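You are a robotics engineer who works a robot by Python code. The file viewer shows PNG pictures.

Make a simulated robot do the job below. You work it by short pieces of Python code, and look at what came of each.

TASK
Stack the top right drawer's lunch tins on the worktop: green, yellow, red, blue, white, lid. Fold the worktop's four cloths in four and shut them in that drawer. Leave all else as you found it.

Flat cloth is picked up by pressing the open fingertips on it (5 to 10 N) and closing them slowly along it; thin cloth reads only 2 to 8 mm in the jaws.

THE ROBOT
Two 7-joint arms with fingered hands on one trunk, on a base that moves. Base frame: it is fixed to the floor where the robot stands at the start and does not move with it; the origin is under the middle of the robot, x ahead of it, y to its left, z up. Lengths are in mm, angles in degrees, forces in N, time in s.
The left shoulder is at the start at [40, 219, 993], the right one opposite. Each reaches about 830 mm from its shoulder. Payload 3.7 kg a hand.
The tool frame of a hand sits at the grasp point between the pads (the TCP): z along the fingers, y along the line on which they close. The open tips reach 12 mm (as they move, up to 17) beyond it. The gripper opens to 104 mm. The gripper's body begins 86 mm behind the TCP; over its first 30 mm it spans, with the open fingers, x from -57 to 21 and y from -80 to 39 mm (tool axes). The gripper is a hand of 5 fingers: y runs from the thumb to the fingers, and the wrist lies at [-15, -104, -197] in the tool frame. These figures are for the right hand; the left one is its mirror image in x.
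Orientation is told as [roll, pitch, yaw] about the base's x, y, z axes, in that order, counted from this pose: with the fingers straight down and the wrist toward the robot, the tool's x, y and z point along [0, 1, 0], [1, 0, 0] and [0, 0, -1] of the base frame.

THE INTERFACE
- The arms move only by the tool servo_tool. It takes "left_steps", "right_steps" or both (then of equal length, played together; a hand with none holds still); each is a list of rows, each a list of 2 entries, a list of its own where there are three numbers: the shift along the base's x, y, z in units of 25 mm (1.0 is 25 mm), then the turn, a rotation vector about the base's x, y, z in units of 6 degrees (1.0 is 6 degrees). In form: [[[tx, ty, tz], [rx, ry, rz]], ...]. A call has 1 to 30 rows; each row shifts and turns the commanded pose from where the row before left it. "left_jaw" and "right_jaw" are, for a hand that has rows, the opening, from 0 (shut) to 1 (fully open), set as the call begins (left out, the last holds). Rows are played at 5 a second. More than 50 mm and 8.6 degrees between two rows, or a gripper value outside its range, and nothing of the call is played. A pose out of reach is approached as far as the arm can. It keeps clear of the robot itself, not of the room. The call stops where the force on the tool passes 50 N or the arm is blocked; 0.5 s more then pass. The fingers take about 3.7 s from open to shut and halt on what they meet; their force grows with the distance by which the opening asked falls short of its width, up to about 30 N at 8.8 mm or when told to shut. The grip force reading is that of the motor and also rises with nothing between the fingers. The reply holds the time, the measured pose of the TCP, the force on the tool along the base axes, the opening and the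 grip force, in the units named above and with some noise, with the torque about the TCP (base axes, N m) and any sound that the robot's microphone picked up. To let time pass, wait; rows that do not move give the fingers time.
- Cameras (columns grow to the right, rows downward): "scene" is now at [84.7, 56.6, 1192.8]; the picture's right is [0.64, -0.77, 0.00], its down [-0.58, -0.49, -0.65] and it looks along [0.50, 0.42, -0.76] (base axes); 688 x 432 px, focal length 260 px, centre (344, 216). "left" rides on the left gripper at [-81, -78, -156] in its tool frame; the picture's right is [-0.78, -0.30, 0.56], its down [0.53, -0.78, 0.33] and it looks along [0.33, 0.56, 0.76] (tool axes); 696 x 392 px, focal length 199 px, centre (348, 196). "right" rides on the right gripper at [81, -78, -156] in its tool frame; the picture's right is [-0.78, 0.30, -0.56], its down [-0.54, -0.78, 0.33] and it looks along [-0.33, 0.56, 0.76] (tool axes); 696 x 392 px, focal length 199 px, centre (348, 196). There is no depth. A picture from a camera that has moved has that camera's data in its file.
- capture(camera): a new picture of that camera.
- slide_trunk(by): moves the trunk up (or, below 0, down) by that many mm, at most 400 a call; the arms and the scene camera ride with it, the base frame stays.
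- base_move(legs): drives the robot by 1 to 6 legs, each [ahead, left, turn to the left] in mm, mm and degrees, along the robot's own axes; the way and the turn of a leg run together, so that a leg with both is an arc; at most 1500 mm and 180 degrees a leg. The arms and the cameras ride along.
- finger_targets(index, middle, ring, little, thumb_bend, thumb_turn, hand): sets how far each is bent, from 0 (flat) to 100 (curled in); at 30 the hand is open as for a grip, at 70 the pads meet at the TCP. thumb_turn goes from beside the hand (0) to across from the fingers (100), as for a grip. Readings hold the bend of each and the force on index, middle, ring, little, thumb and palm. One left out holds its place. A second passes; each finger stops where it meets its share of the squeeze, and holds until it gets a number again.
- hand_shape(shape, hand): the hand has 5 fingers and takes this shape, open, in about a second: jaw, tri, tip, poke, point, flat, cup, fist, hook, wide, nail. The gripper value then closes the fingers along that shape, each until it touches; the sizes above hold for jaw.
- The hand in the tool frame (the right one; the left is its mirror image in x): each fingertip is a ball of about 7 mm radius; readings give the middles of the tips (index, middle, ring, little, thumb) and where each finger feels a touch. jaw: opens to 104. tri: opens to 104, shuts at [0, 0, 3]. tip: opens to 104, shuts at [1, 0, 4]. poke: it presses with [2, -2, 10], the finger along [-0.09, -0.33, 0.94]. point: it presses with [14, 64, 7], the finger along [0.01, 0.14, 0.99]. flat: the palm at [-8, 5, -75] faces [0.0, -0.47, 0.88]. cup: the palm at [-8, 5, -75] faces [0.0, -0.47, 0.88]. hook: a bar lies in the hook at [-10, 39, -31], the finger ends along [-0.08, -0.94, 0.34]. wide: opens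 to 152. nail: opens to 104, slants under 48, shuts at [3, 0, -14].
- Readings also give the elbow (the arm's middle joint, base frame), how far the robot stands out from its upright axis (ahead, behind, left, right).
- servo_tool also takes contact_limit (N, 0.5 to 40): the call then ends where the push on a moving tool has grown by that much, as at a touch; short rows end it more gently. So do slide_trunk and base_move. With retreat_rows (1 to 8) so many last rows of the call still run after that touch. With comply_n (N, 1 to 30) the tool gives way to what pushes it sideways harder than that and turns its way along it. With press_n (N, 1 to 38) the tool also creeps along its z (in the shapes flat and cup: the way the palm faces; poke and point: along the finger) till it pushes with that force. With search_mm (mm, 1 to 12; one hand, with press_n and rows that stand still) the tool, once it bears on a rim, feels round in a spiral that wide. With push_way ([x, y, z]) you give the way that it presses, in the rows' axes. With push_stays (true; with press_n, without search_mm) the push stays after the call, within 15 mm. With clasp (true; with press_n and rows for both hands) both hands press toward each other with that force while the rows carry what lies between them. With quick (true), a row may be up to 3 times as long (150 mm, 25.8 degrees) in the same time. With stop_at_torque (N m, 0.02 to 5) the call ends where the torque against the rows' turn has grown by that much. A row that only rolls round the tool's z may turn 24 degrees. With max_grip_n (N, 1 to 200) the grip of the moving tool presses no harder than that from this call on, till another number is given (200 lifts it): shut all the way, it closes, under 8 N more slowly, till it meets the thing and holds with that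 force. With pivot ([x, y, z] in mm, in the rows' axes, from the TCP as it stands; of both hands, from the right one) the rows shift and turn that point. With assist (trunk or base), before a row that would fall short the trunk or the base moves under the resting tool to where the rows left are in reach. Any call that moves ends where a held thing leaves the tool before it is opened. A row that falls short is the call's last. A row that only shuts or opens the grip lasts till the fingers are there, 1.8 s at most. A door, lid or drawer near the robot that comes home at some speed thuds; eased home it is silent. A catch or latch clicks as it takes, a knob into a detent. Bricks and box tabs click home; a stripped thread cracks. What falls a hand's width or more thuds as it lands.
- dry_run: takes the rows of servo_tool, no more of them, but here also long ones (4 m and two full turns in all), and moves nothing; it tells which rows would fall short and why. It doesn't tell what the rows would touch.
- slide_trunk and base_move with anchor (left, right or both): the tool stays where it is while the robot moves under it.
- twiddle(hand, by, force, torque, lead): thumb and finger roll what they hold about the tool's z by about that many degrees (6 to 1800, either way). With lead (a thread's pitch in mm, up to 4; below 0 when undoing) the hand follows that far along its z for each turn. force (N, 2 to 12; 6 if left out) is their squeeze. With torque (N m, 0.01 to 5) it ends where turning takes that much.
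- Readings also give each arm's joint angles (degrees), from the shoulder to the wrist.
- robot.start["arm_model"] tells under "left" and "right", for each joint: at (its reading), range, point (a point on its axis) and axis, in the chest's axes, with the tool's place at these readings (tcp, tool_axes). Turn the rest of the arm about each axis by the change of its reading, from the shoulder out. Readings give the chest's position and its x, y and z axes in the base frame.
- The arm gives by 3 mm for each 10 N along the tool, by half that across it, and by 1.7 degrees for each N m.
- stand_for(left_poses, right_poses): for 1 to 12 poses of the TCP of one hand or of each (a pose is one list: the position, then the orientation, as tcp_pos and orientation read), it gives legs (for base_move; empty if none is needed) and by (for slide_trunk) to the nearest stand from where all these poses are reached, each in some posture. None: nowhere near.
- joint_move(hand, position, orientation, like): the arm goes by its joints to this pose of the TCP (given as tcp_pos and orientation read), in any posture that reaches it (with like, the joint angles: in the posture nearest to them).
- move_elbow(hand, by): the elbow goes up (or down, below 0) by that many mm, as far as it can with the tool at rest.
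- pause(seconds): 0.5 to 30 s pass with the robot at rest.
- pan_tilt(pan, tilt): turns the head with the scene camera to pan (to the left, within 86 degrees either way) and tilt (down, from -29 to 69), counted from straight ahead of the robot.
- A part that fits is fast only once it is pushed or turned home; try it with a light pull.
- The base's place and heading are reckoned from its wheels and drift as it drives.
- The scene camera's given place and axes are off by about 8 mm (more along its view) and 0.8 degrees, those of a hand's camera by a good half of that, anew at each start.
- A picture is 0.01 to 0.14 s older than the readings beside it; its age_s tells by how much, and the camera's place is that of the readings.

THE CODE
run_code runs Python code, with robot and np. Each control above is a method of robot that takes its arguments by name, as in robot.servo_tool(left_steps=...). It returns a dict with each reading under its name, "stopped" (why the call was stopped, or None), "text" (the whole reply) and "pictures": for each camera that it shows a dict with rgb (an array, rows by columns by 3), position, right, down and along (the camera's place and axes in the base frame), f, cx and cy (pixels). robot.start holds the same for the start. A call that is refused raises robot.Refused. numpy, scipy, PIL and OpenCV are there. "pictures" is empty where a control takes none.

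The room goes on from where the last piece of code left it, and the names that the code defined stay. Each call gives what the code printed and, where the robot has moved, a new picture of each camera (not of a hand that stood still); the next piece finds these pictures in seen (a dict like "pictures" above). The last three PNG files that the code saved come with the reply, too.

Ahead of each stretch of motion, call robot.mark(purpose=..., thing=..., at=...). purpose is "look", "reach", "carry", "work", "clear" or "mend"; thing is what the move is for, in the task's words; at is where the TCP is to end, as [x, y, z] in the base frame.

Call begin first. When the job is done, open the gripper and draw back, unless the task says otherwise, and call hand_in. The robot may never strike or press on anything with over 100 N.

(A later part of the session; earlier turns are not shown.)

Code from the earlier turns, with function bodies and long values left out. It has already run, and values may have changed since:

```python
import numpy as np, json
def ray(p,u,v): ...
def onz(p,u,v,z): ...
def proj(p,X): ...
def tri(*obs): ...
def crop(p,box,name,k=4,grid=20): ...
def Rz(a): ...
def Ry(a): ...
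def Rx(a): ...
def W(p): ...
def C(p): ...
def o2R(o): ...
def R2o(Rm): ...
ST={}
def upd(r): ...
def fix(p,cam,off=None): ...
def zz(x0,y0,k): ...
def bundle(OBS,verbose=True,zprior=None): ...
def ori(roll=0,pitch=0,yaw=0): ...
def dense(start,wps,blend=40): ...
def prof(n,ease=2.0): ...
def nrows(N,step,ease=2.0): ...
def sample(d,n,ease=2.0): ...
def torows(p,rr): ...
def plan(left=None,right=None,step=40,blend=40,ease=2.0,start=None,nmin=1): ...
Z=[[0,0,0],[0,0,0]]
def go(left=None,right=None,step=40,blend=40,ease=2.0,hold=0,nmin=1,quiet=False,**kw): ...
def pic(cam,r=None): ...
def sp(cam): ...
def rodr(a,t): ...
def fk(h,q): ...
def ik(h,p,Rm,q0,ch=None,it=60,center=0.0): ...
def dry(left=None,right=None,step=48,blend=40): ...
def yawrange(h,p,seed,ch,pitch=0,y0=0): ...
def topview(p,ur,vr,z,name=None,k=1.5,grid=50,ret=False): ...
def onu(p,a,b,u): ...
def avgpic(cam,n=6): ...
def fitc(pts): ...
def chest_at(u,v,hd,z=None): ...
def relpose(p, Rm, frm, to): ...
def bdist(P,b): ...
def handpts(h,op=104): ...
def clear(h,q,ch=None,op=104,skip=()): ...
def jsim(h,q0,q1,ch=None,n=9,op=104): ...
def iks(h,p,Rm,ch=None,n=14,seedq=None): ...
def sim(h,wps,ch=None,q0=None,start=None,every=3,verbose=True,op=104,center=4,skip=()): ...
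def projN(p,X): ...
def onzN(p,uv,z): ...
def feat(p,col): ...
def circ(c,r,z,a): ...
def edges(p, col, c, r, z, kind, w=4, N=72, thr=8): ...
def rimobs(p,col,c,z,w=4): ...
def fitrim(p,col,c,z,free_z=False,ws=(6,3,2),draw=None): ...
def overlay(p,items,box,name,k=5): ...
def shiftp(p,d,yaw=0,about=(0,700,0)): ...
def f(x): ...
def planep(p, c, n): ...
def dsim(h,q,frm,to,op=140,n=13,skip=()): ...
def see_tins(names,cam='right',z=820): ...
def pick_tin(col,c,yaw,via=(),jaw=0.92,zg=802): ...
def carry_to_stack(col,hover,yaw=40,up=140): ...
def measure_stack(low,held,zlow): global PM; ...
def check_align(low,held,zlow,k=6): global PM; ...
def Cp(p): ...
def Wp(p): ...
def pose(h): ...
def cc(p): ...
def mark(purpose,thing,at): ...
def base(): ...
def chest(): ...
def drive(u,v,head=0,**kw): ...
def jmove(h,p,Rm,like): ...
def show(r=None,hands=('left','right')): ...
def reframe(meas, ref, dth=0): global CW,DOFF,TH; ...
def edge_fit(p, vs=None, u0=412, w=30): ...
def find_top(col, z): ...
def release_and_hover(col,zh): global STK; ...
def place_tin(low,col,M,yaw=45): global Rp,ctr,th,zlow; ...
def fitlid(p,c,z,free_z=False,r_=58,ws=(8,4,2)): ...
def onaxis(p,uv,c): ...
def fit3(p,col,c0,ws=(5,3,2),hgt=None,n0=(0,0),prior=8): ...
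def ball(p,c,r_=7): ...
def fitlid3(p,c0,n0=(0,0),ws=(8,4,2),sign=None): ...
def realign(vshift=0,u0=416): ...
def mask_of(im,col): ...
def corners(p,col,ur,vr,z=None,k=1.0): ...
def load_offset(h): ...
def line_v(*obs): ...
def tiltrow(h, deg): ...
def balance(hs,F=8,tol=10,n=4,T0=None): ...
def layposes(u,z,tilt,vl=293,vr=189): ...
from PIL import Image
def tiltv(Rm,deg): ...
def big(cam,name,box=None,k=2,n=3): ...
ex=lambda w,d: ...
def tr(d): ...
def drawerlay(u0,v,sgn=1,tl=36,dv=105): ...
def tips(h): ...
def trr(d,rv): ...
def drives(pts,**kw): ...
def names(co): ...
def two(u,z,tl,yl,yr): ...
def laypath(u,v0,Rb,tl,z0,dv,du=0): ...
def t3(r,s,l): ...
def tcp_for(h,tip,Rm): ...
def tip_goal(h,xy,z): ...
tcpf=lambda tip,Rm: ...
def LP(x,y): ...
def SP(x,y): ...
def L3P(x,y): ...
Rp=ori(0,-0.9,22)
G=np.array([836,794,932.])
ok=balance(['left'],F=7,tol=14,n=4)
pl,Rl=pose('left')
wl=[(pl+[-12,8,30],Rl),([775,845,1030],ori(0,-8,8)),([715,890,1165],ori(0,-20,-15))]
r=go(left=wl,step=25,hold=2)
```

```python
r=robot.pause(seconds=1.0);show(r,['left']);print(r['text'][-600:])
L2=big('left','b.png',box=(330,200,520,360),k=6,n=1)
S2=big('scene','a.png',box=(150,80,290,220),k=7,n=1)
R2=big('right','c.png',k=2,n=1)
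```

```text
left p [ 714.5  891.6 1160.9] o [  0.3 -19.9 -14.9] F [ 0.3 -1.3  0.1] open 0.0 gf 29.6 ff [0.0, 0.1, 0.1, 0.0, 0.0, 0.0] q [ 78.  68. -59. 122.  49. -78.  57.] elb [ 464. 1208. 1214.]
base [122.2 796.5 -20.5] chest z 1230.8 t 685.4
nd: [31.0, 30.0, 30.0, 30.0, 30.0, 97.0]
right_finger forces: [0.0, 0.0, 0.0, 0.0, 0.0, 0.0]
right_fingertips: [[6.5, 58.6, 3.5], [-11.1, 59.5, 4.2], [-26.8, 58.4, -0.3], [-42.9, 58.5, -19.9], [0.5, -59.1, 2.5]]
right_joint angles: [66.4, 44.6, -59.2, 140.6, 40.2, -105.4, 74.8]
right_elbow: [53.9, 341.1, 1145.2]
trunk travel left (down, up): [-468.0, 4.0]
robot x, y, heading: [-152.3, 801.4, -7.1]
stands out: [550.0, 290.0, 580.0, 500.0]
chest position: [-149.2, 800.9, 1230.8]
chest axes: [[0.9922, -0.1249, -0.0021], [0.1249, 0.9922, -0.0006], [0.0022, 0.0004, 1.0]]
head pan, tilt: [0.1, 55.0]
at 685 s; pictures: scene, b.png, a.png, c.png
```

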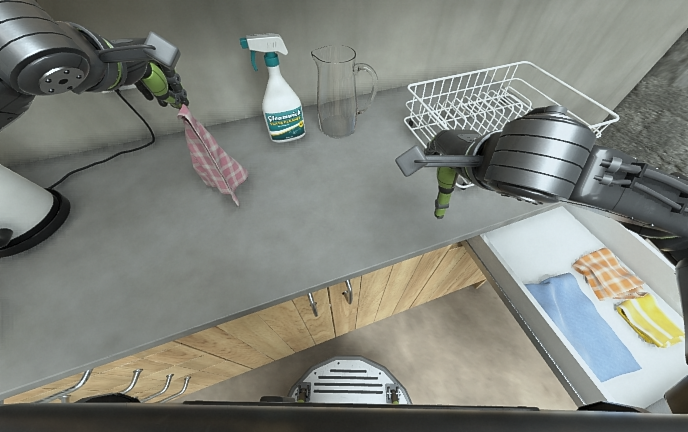

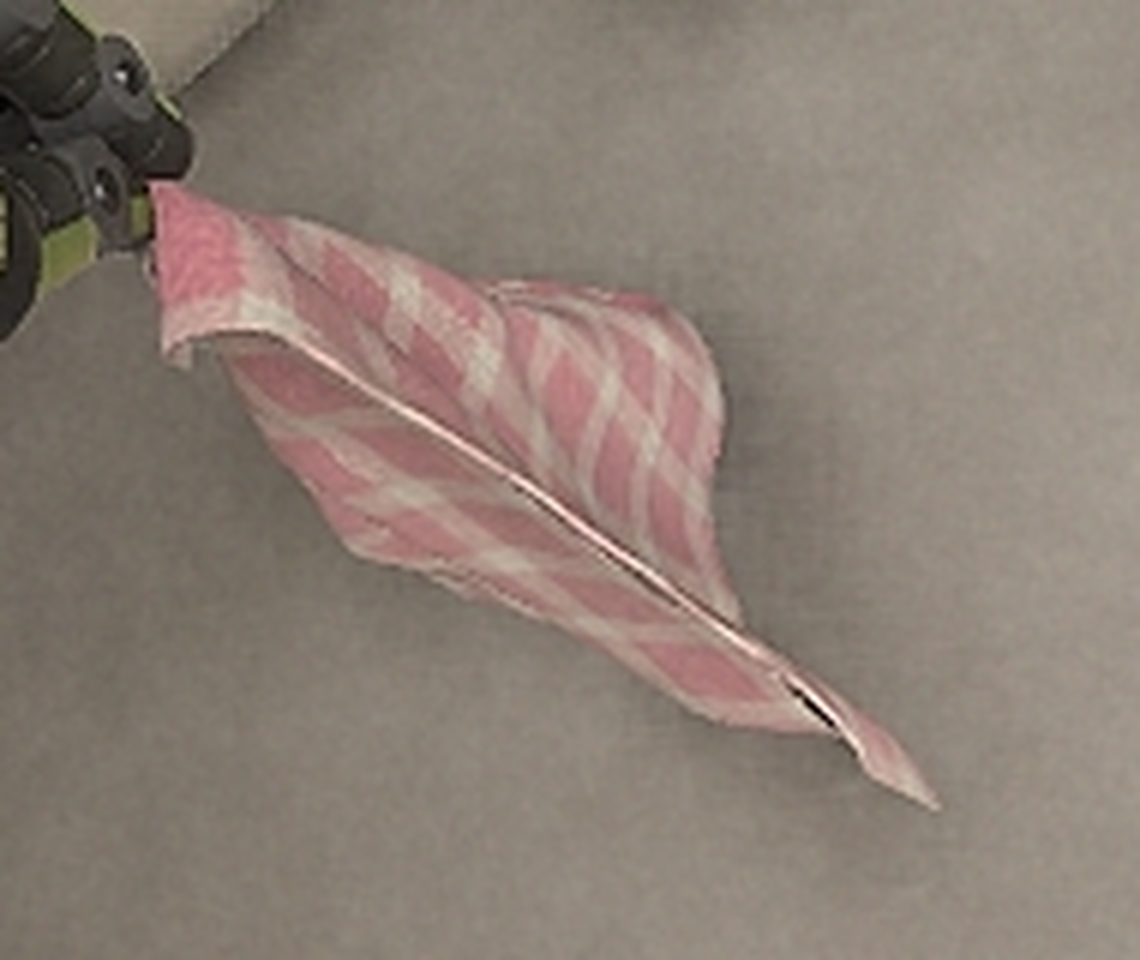

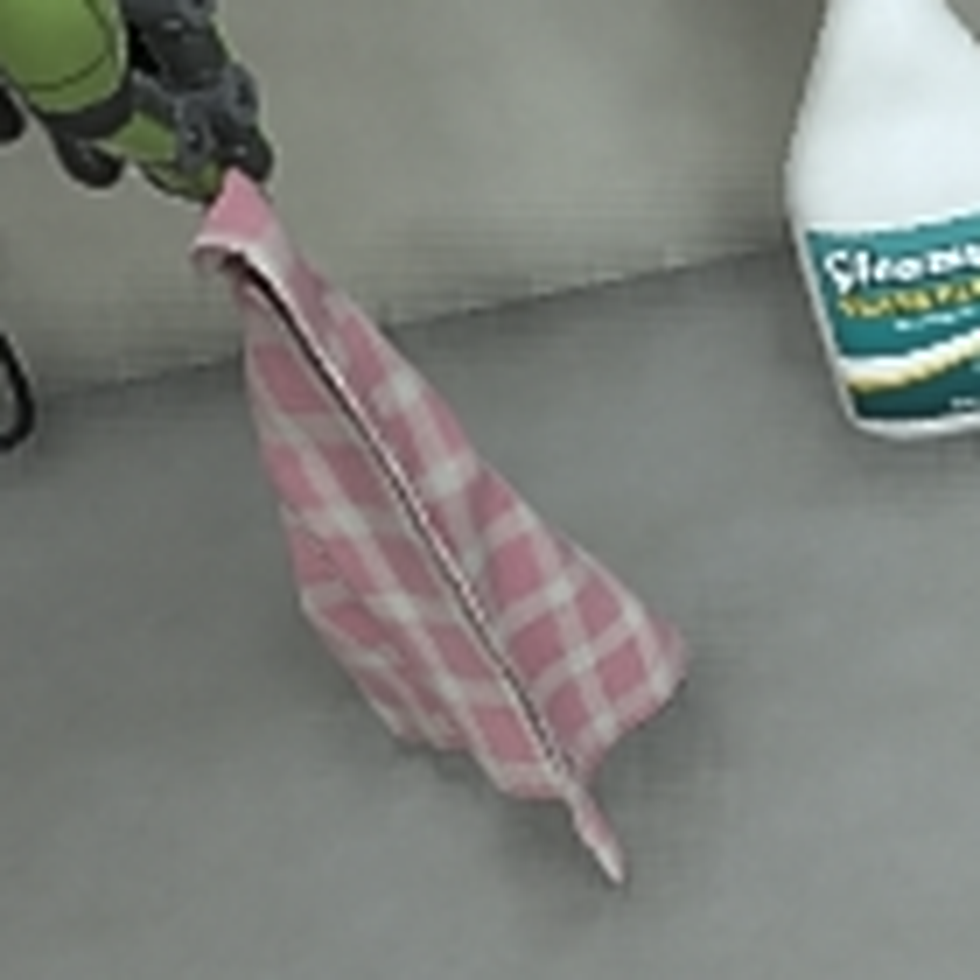

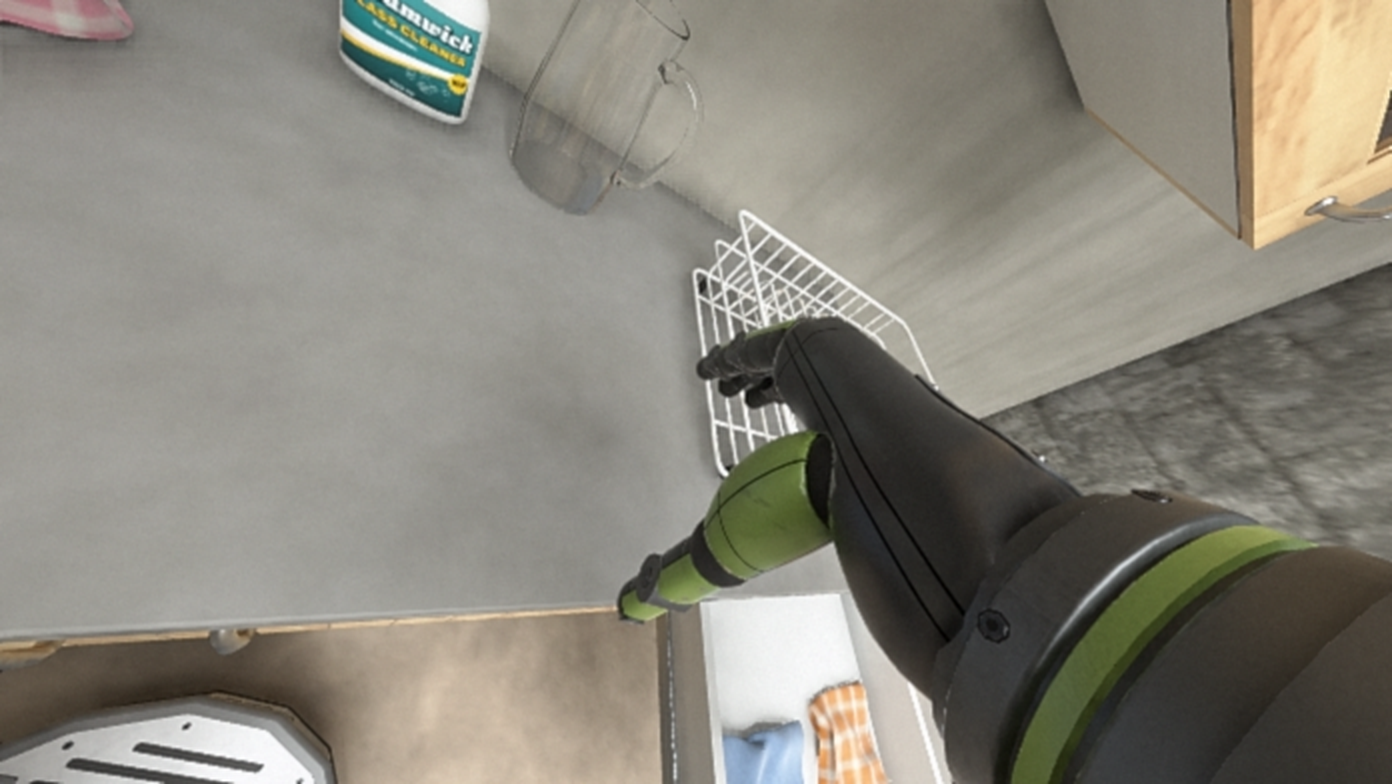

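```python
def LP(x,y): return (L2,330+x/6,200+y/6)
def SP(x,y): return (S2,150+x/7,80+y/7)
for nm,a,b in [('top',(165,183),(235,170)),('A',(170,362),(200,262)),('C',(938,808),(622,882)),('kink',(790,680),(565,785)),('leftK',(352,552),(302,600)),('B?',(470,598),(402,738)),('lobe',(705,715),(505,790)),('bulge',(720,420),(686,665)),('x1',(408,490),(345,520)),('x2',(505,568),(398,605)),('x3',(650,440),(580,660))]:
    print(nm,tri(LP(*a),SP(*b)))
```

```text
top (array([ 701.3,  886. , 1163.5]), array([0.5, 0.5]))
A (array([ 685.3,  900.7, 1151.7]), array([0.4, 0.4]))
C (array([648.5, 873.7, 939.2]), array([1.3, 1.3]))
kink (array([672.6, 879.9, 964.5]), array([2.1, 2.1]))
leftK (array([ 726.9,  937.2, 1015.4]), array([1.4, 1.4]))
B? (array([740.1, 938.6, 938.6]), array([1.8, 1.8]))
lobe (array([676.8, 898.9, 964.6]), array([1.6, 1.6]))
bulge (array([736.6, 846.6, 941.4]), array([5.4, 5.4]))
x1 (array([ 705.1,  906.8, 1056.7]), array([1.4, 1.4]))
x2 (array([ 694.2,  903.6, 1031.7]), array([0.9, 0.9]))
x3 (array([730.8, 870.1, 962.7]), array([2.1, 2.1]))
at 685 s; pictures: none, as the robot has not moved
```

```python
pl,Rl=pose('left')
wl=[([700,850,1188],ori(0,-20,-17)),([672,752,1185],ori(0,-20,-22)),([665,762,1150],ori(0,-18,-26)),([650,840,1065],ori(0,-10,-40)),([635,925,1000],ori(0,-4,-52))]
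e,cl,q=sim('left',wl,op=10,every=2);print(e,cl)
```

```text
0 [ 714.  892. 1161.] q [ 78.  68. -59. 122.  49. -77.  57.] err 0 0 elb [ 464. 1208. 1214.] (67, 'upper', 'hand')
2 [ 698.  842. 1184.] q [ 83.  60. -60. 122.  50. -84.  59.] err 0 0 elb [ 496. 1172. 1221.] (58, 'upper', 'hand')
4 [ 682.  785. 1186.] q [ 86.  51. -63. 121.  47. -87.  62.] err 0 0 elb [ 522. 1129. 1226.] (63, 'upper', 'hand')
6 [ 668.  762. 1161.] q [ 85.  49. -66. 122.  47. -84.  63.] err 0 0 elb [ 526. 1121. 1219.] (87, 'upper', 'hand')
8 [ 659.  793. 1116.] q [ 79.  58. -67. 125.  51. -73.  55.] err 0 0 elb [ 499. 1166. 1206.] (115, 'upper', 'hand')
10 [ 651.  834. 1073.] q [ 74.  68. -68. 125.  58. -62.  43.] err 0 0 elb [ 463. 1208. 1202.] (74, 'stack', 'upper')
12 [ 643.  878. 1036.] q [ 70.  77. -70. 123.  68. -52.  27.] err 0 0 elb [ 427. 1240. 1207.] (50, 'stack', 'upper')
14 [ 635.  925. 1000.] q [ 66.  84. -72. 120.  80. -45.   7.] err 0 0 elb [ 397. 1260. 1215.] (50, 'stack', 'upper')
0 (48, 'stack', 'upper', 13)
at 685 s; pictures: none, as the robot has not moved
```

```python
wl=[([700,850,1188],ori(0,-20,-17)),([672,742,1185],ori(0,-20,-22))]
mark('carry','pink cloth',[635,910,1005])
r=go(left=wl,step=22,hold=2,quiet=True)
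wl=[([667,752,1150],ori(0,-18,-26)),([652,828,1068],ori(0,-10,-38)),([637,908,1005],ori(0,-4,-48))]
r=go(left=wl,step=22,hold=1)
L2=big('left','b.png',k=2,n=2)
S2=big('scene','a.png',box=(130,110,370,290),k=5,n=3)
topview(S2,(520,860),(620,1000),916,'c.png',k=2.8,grid=50);
```

```text
left p [ 636.9  907.8 1005.3] o [ -0.1  -3.6 -47.9] F [ 0.2 -0.5  0. ] open 0.0 gf 29.6 ff [0.0, 0.0, 0.1, 0.0, 0.0, 0.1] q [ 62.  80. -66. 122.  72. -50.  18.] elb [ 411. 1252. 1204.]
base [122.2 796.5 -20.5] chest z 1230.6 t 691.8
at 692 s; pictures: scene, left, b.png, a.png, c.png
```

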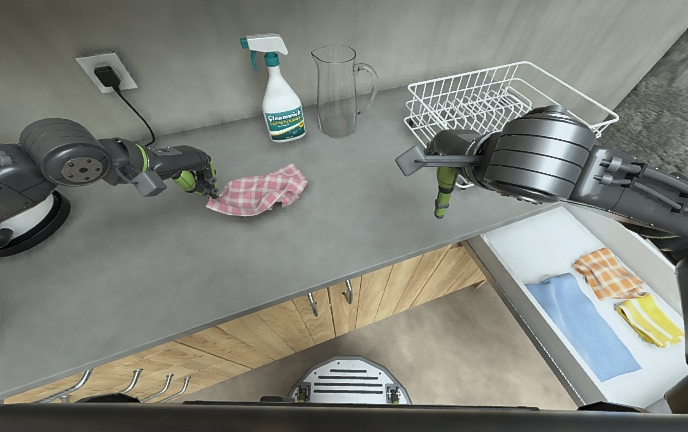

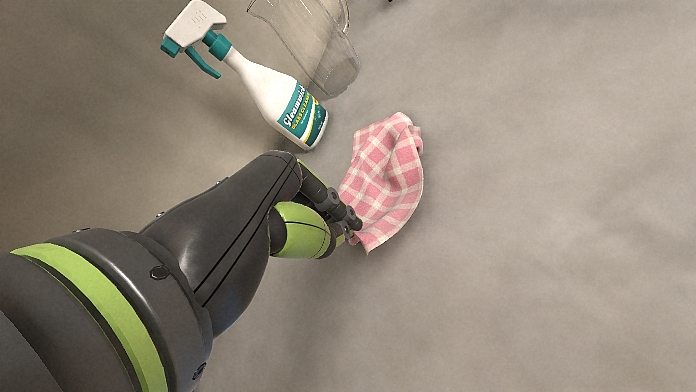

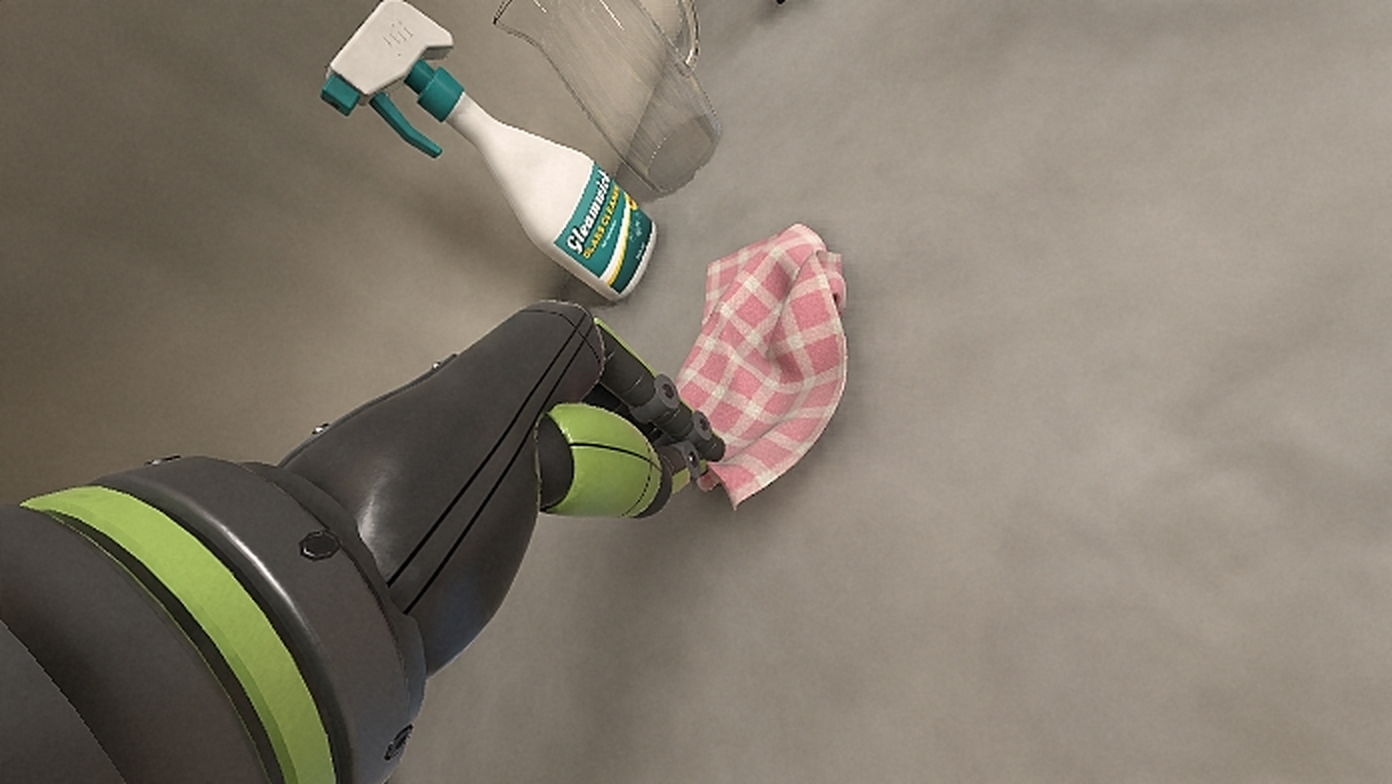

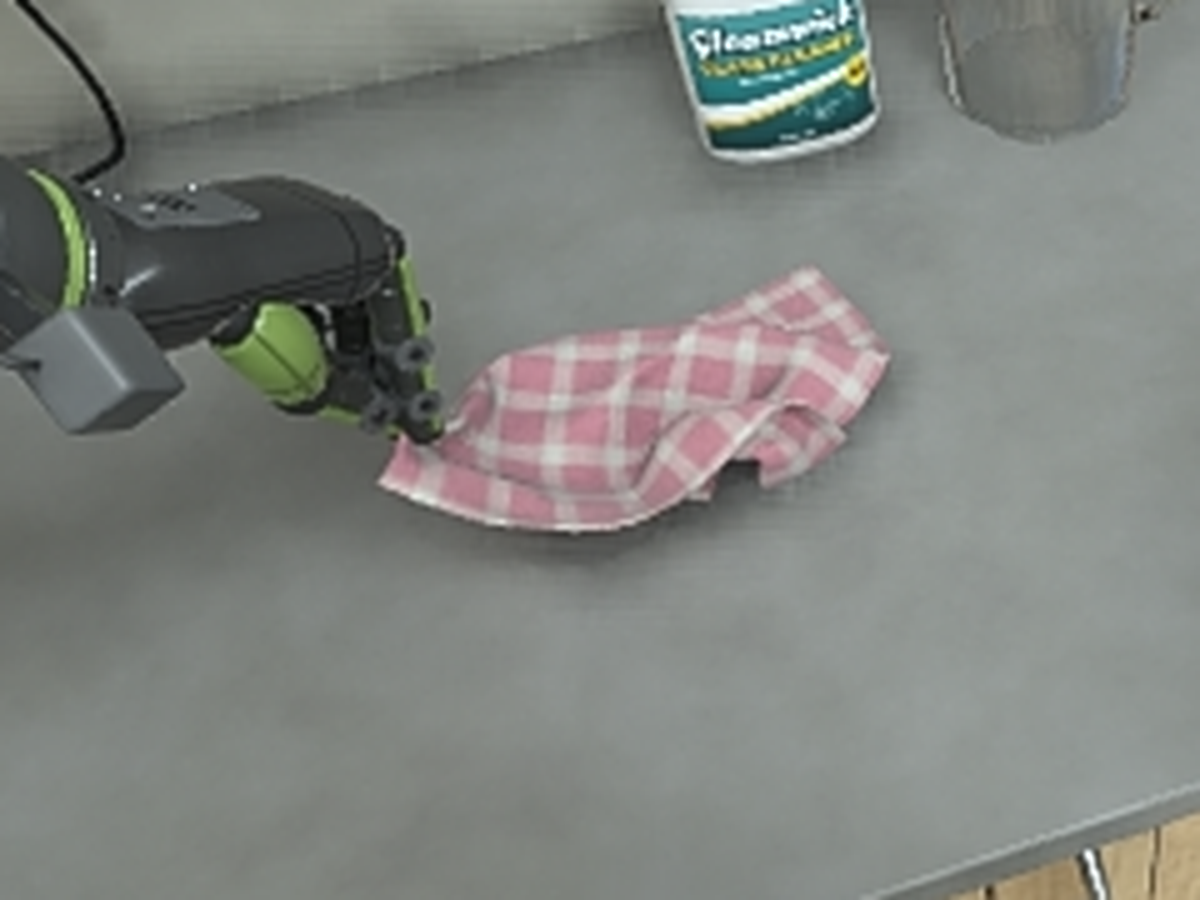

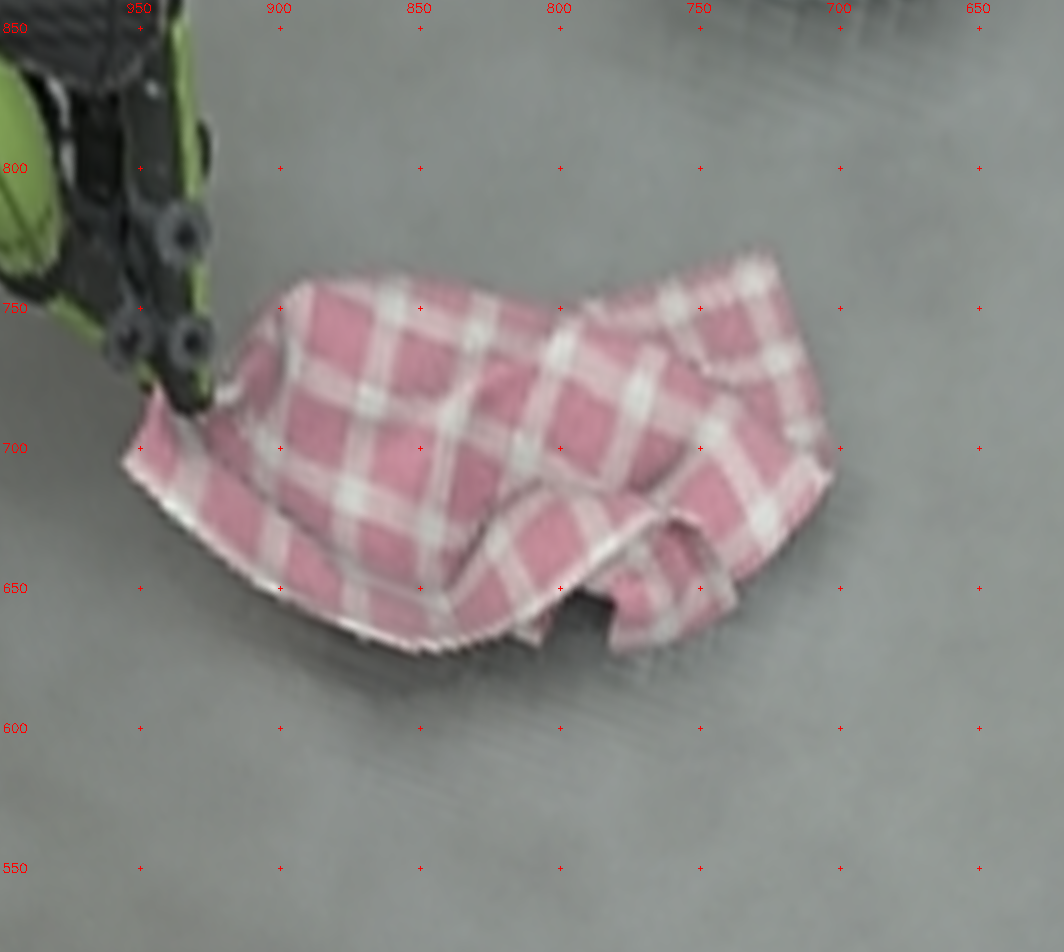

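```python
L2=big('left','b.png',box=(345,100,445,200),k=10,n=10)
S2=big('scene','a.png',box=(245,155,320,220),k=14,n=12)
```

```text
at 692 s; pictures: b.png, a.png
```

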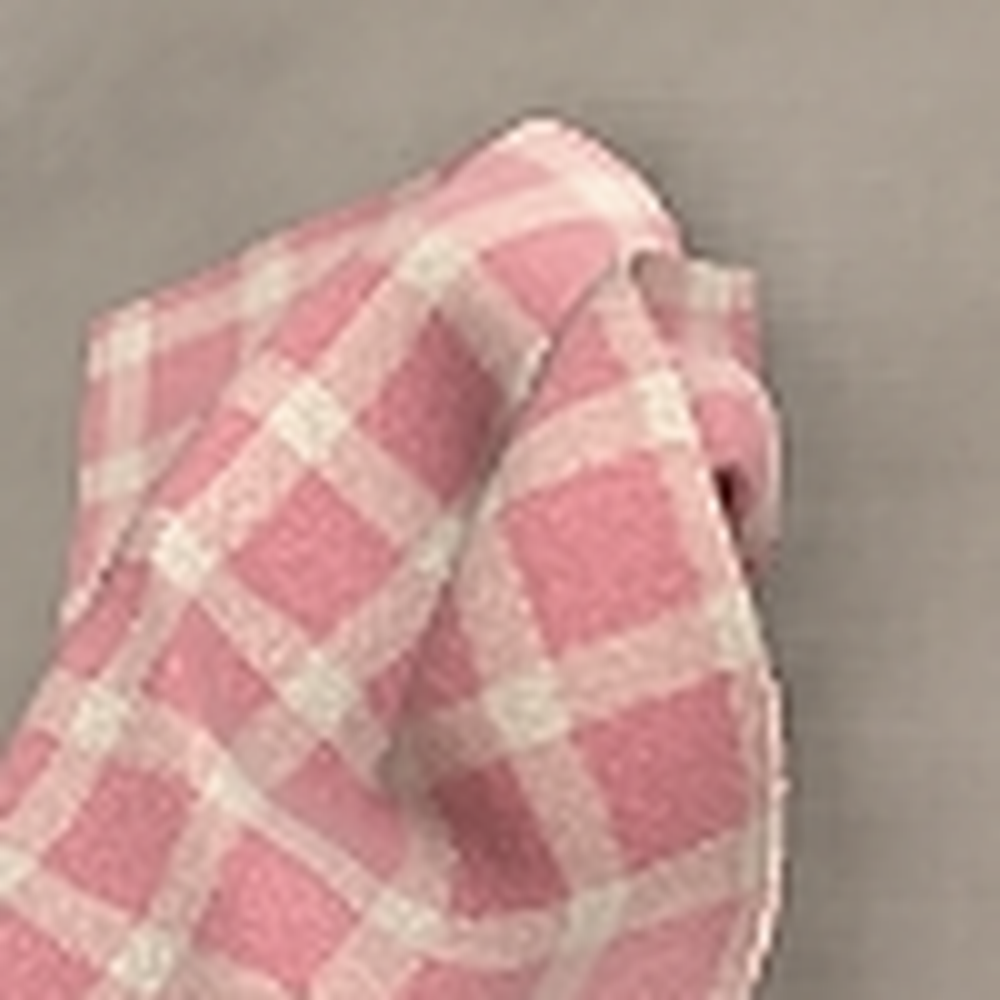

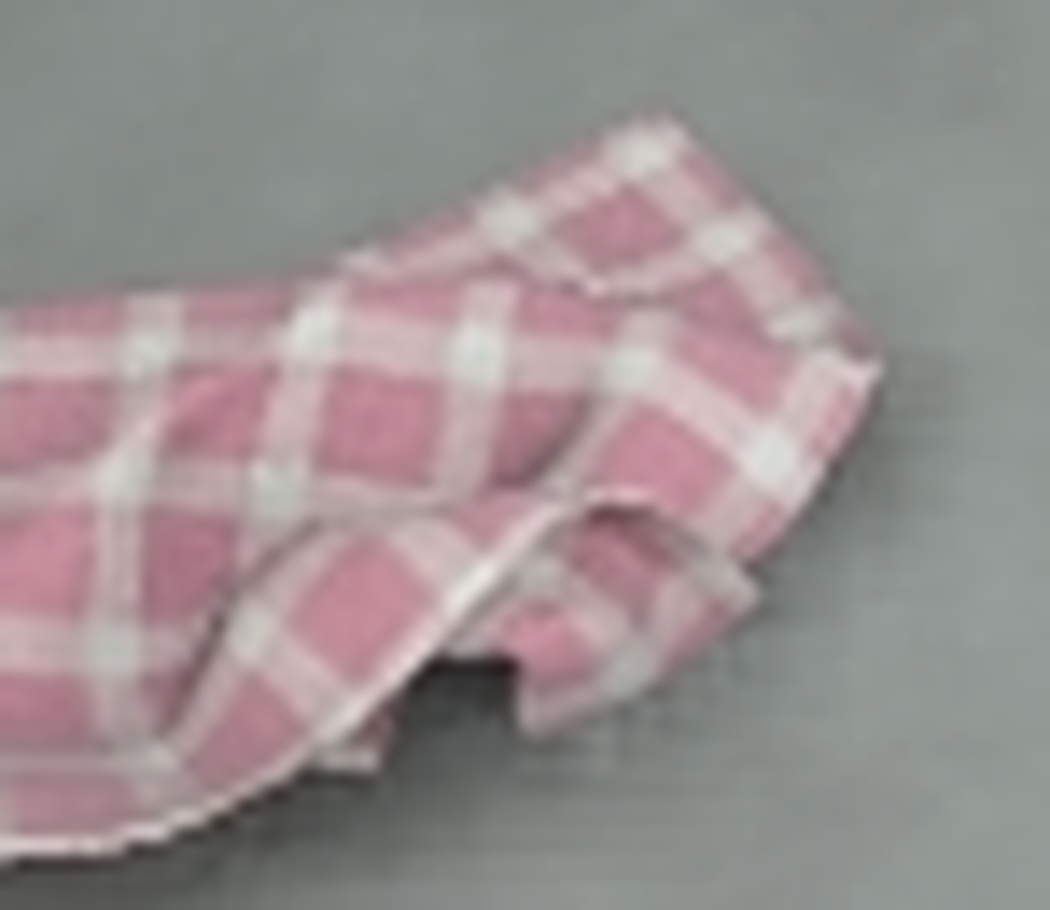

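```python
def LP(x,y): return (L2,345+x/10,100+y/10)
def SP(x,y): return (S2,245+x/14,155+y/14)
for nm,a,b in [('hem5',(740,630),(345,710)),('hem6',(665,410),(470,580)),('arch',(630,255),(615,495)),('C',(757,272),(760,595)),('loop',(775,560),(525,735)),('rid5',(525,710),(255,635)),('rid6',(490,500),(385,520)),('D',(95,320),(665,115)),('E',(545,120),(880,370)),('x',(430,260),(635,370)),('y',(310,420),(480,350)),('z',(330,700),(280,485))]:
    print(nm,tri(LP(*a),SP(*b)))
```

```text
hem5 (array([612.7, 807.3, 952.4]), array([0.5, 0.5]))
hem6 (array([625.2, 782.6, 961. ]), array([0.1, 0.1]))
arch (array([638.1, 756.6, 957.8]), array([0.1, 0.1]))
C (array([635.5, 737.3, 927.4]), array([0.5, 0.5]))
loop (array([622.7, 781.7, 923.7]), array([0.7, 0.7]))
rid5 (array([637.2, 818.2, 949.4]), array([0.7, 0.7]))
rid6 (array([646. , 793.1, 958.3]), array([0.6, 0.6]))
D (array([767.9, 725.1, 918.2]), array([0.8, 0.8]))
E (array([677.7, 704.5, 928.6]), array([0.2, 0.2]))
x (array([674. , 746.7, 949. ]), array([0.9, 0.9]))
y (array([687.7, 771.2, 947.8]), array([0.2, 0.2]))
z (array([677.3, 810.5, 937.1]), array([1.4, 1.4]))
at 692 s; pictures: none, as the robot has not moved
```

```python
Rp=ori(0,-45,12)
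zt=Rp[:,2];G=np.array([640,768,957.])
pre=G-zt*55
wr=[([520,650,1050],ori(0,-28,-2)),(pre-zt*15,Rp),(pre,Rp)]
e,cl,q=sim('right',wr+[(G,Rp)],op=28,every=3);print(e,cl)
assert e<2
mark('reach','pink cloth',G)
r=go(right=wr,step=35,right_jaw=0.27)
R2=big('right','b.png',box=(180,80,430,300),k=4.5,n=8)
S2=big('scene','a.png',box=(245,155,340,240),k=11,n=8)
```

```text
0 [ 462.  518. 1075.] q [  68.   45.  -61.  140.   41. -105.   76.] err 0 0 elb [ 220.  298. 1151.] (110, 'rack', 'fing')
3 [ 497.  597. 1060.] q [ 69.  35. -75. 140.  21. -98.  78.] err 0 0 elb [ 265.  331. 1136.] (129, 'counter', 'tip')
6 [ 536.  674. 1040.] q [ 65.  26. -85. 133.   1. -87.  78.] err 0 0 elb [ 293.  369. 1107.] (106, 'counter', 'tip')
9 [ 582.  741. 1011.] q [ 59.  18. -90. 119. -18. -70.  81.] err 0 0 elb [ 302.  407. 1070.] (74, 'counter', 'tip')
12 [640. 768. 957.] q [ 53.  11. -90.  99. -28. -55.  86.] err 0 0 elb [ 306.  446. 1043.] (19, 'counter', 'tip')
0 (19, 'counter', 'tip', 12)
right p [601.7 760.2 995.2] o [  0.1 -45.1  11.6] F [-1.7  0.7  0.7] open 28.2 gf 0.0 ff [0.0, 0.1, 0.1, 0.0, 0.0, 0.0] q [ 55.  16. -89. 112. -24. -63.  82.] elb [ 297.  424. 1052.]
base [122.2 796.5 -20.5] chest z 1230.0 t 694.4
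at 694 s; pictures: scene, right, b.png, a.png
```

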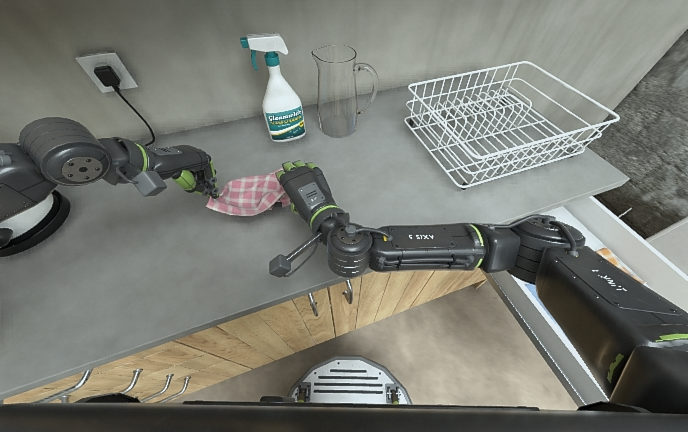

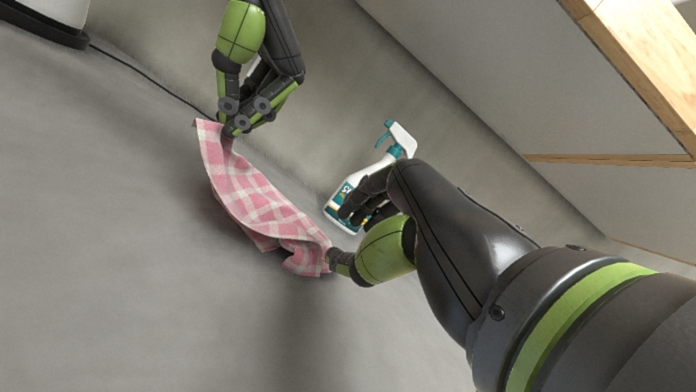

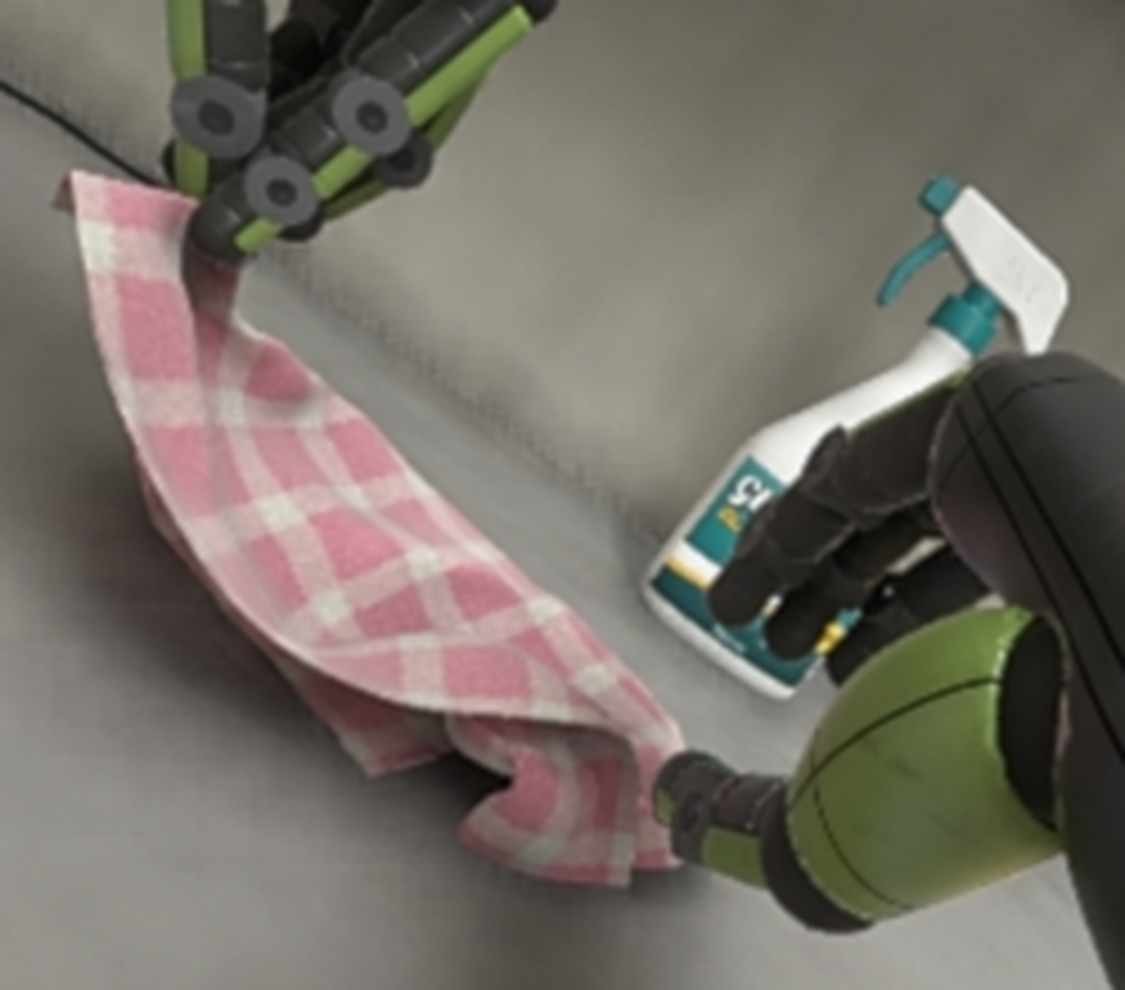

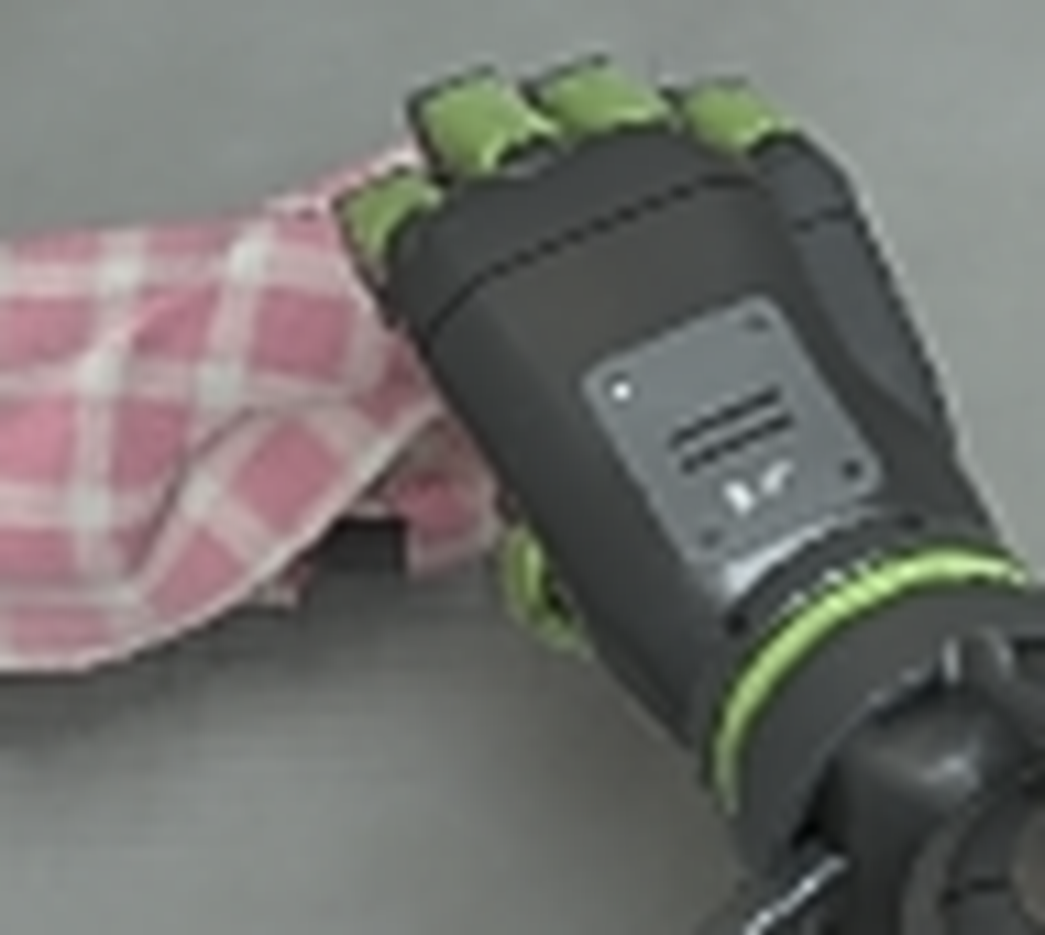

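```python
def RP(x,y): return (R2,180+x/4.5,80+y/4.5)
for nm,a,b in [('hem5',(740,630),(422,705)),('hem6',(665,410),(548,718)),('arch',(630,255),(628,735)),('C',(757,272),(627,886)),('loop',(775,560),(460,830))]:
    print(nm,tri(LP(*a),RP(*b)))
im=Image.open('b.png');from PIL import ImageDraw;d=ImageDraw.Draw(im)
pr,Rq=pose('right');ft=np.array(ST['right_fingertips'])
for k,s in enumerate((0,30,45,55)):
    for f in ft[[0,1,4]]:
        x,y=(projN(R2,pr+Rq[:,2]*s+Rq@f)-[180,80])*4.5;d.ellipse([x-4,y-4,x+4,y+4],fill=['red','yellow','cyan','blue'][k])
im.save('b.png')
```

```text
hem5 (array([612. , 808.7, 949.1]), array([2.7, 2.7]))
hem6 (array([625.6, 783.3, 956.8]), array([3.1, 3.1]))
arch (array([634. , 763.8, 961.2]), array([3.6, 3.6]))
C (array([635.2, 739.6, 925.8]), array([3.2, 3.2]))
loop (array([621.9, 784.1, 922.6]), array([3.3, 3.3]))
at 694 s; pictures: b.png
```

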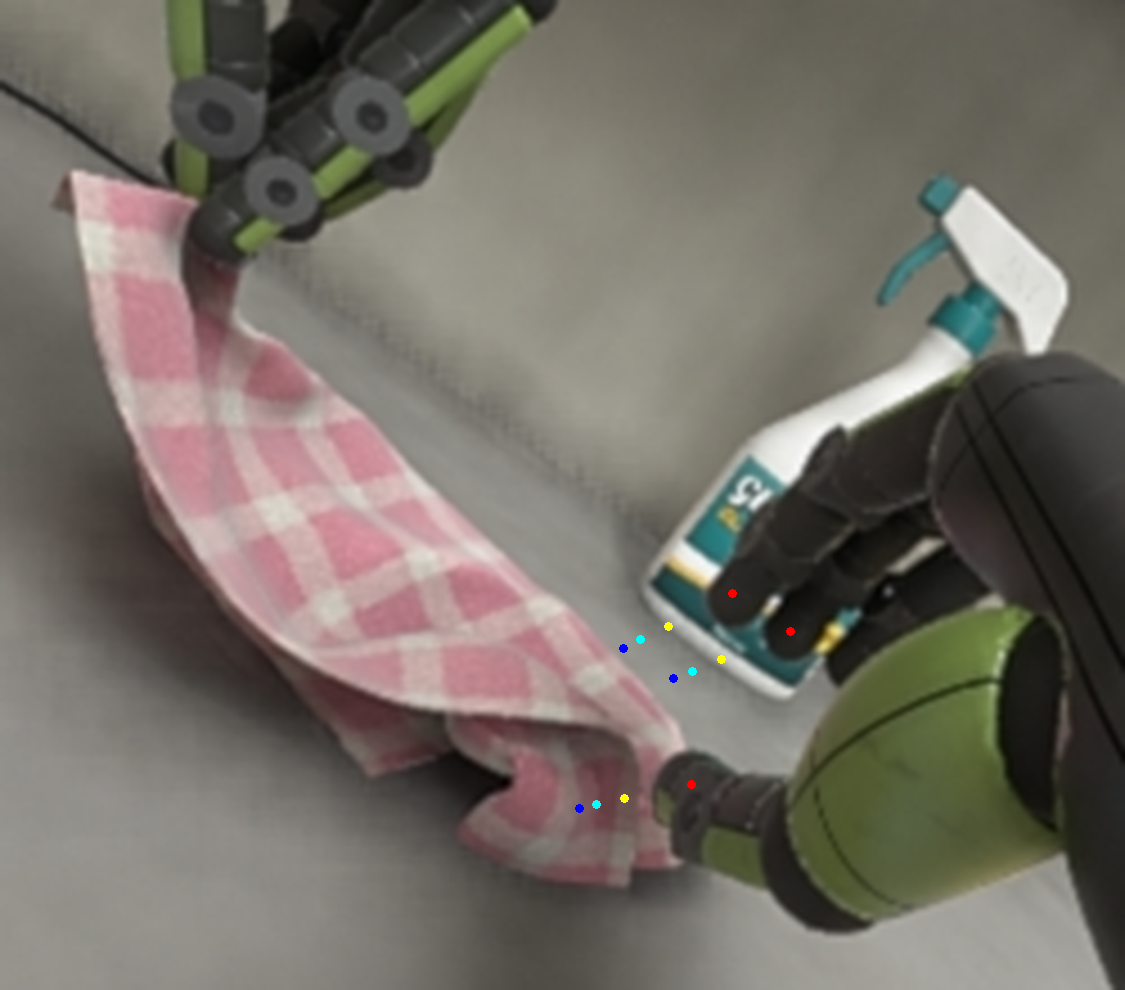

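```python
G=np.array([646,769,957.])
mark('reach','pink cloth',G)
r=go(right=[(G+[-16,-3,10],Rp),(G,Rp)],step=14,blend=10,contact_limit=5)
R3=big('right','c.png',box=(230,130,430,310),k=5,n=2)
r=robot.servo_tool(right_steps=[Z]*3,right_jaw=0);show(r,['right'])
R3=big('right','b.png',box=(230,130,430,310),k=5,n=2)
L3=big('left','a.png',box=(345,90,465,210),k=8,n=2)
```

```text
right p [646.2 769.  957.4] o [  0.1 -45.   12.1] F [-1.7  0.6  0.6] open 28.2 gf 0.1 ff [0.2, 0.0, 0.0, 0.1, 0.0, 0.1] q [ 54.  11. -90.  98. -28. -54.  87.] elb [ 306.  446. 1045.]
base [122.2 796.5 -20.5] chest z 1229.8 t 697.1
right p [645.9 768.6 957.4] o [  0.1 -45.   12.1] F [-1.7  1.1  0.6] open 0.0 gf 29.8 ff [0.1, 0.0, 0.1, 0.0, 0.1, 0.1] q [ 54.  12. -90.  98. -28. -54.  87.] elb [ 306.  446. 1045.]
base [122.2 796.5 -20.5] chest z 1229.8 t 699.8
at 702 s; pictures: scene, right, c.png, b.png, a.png
```

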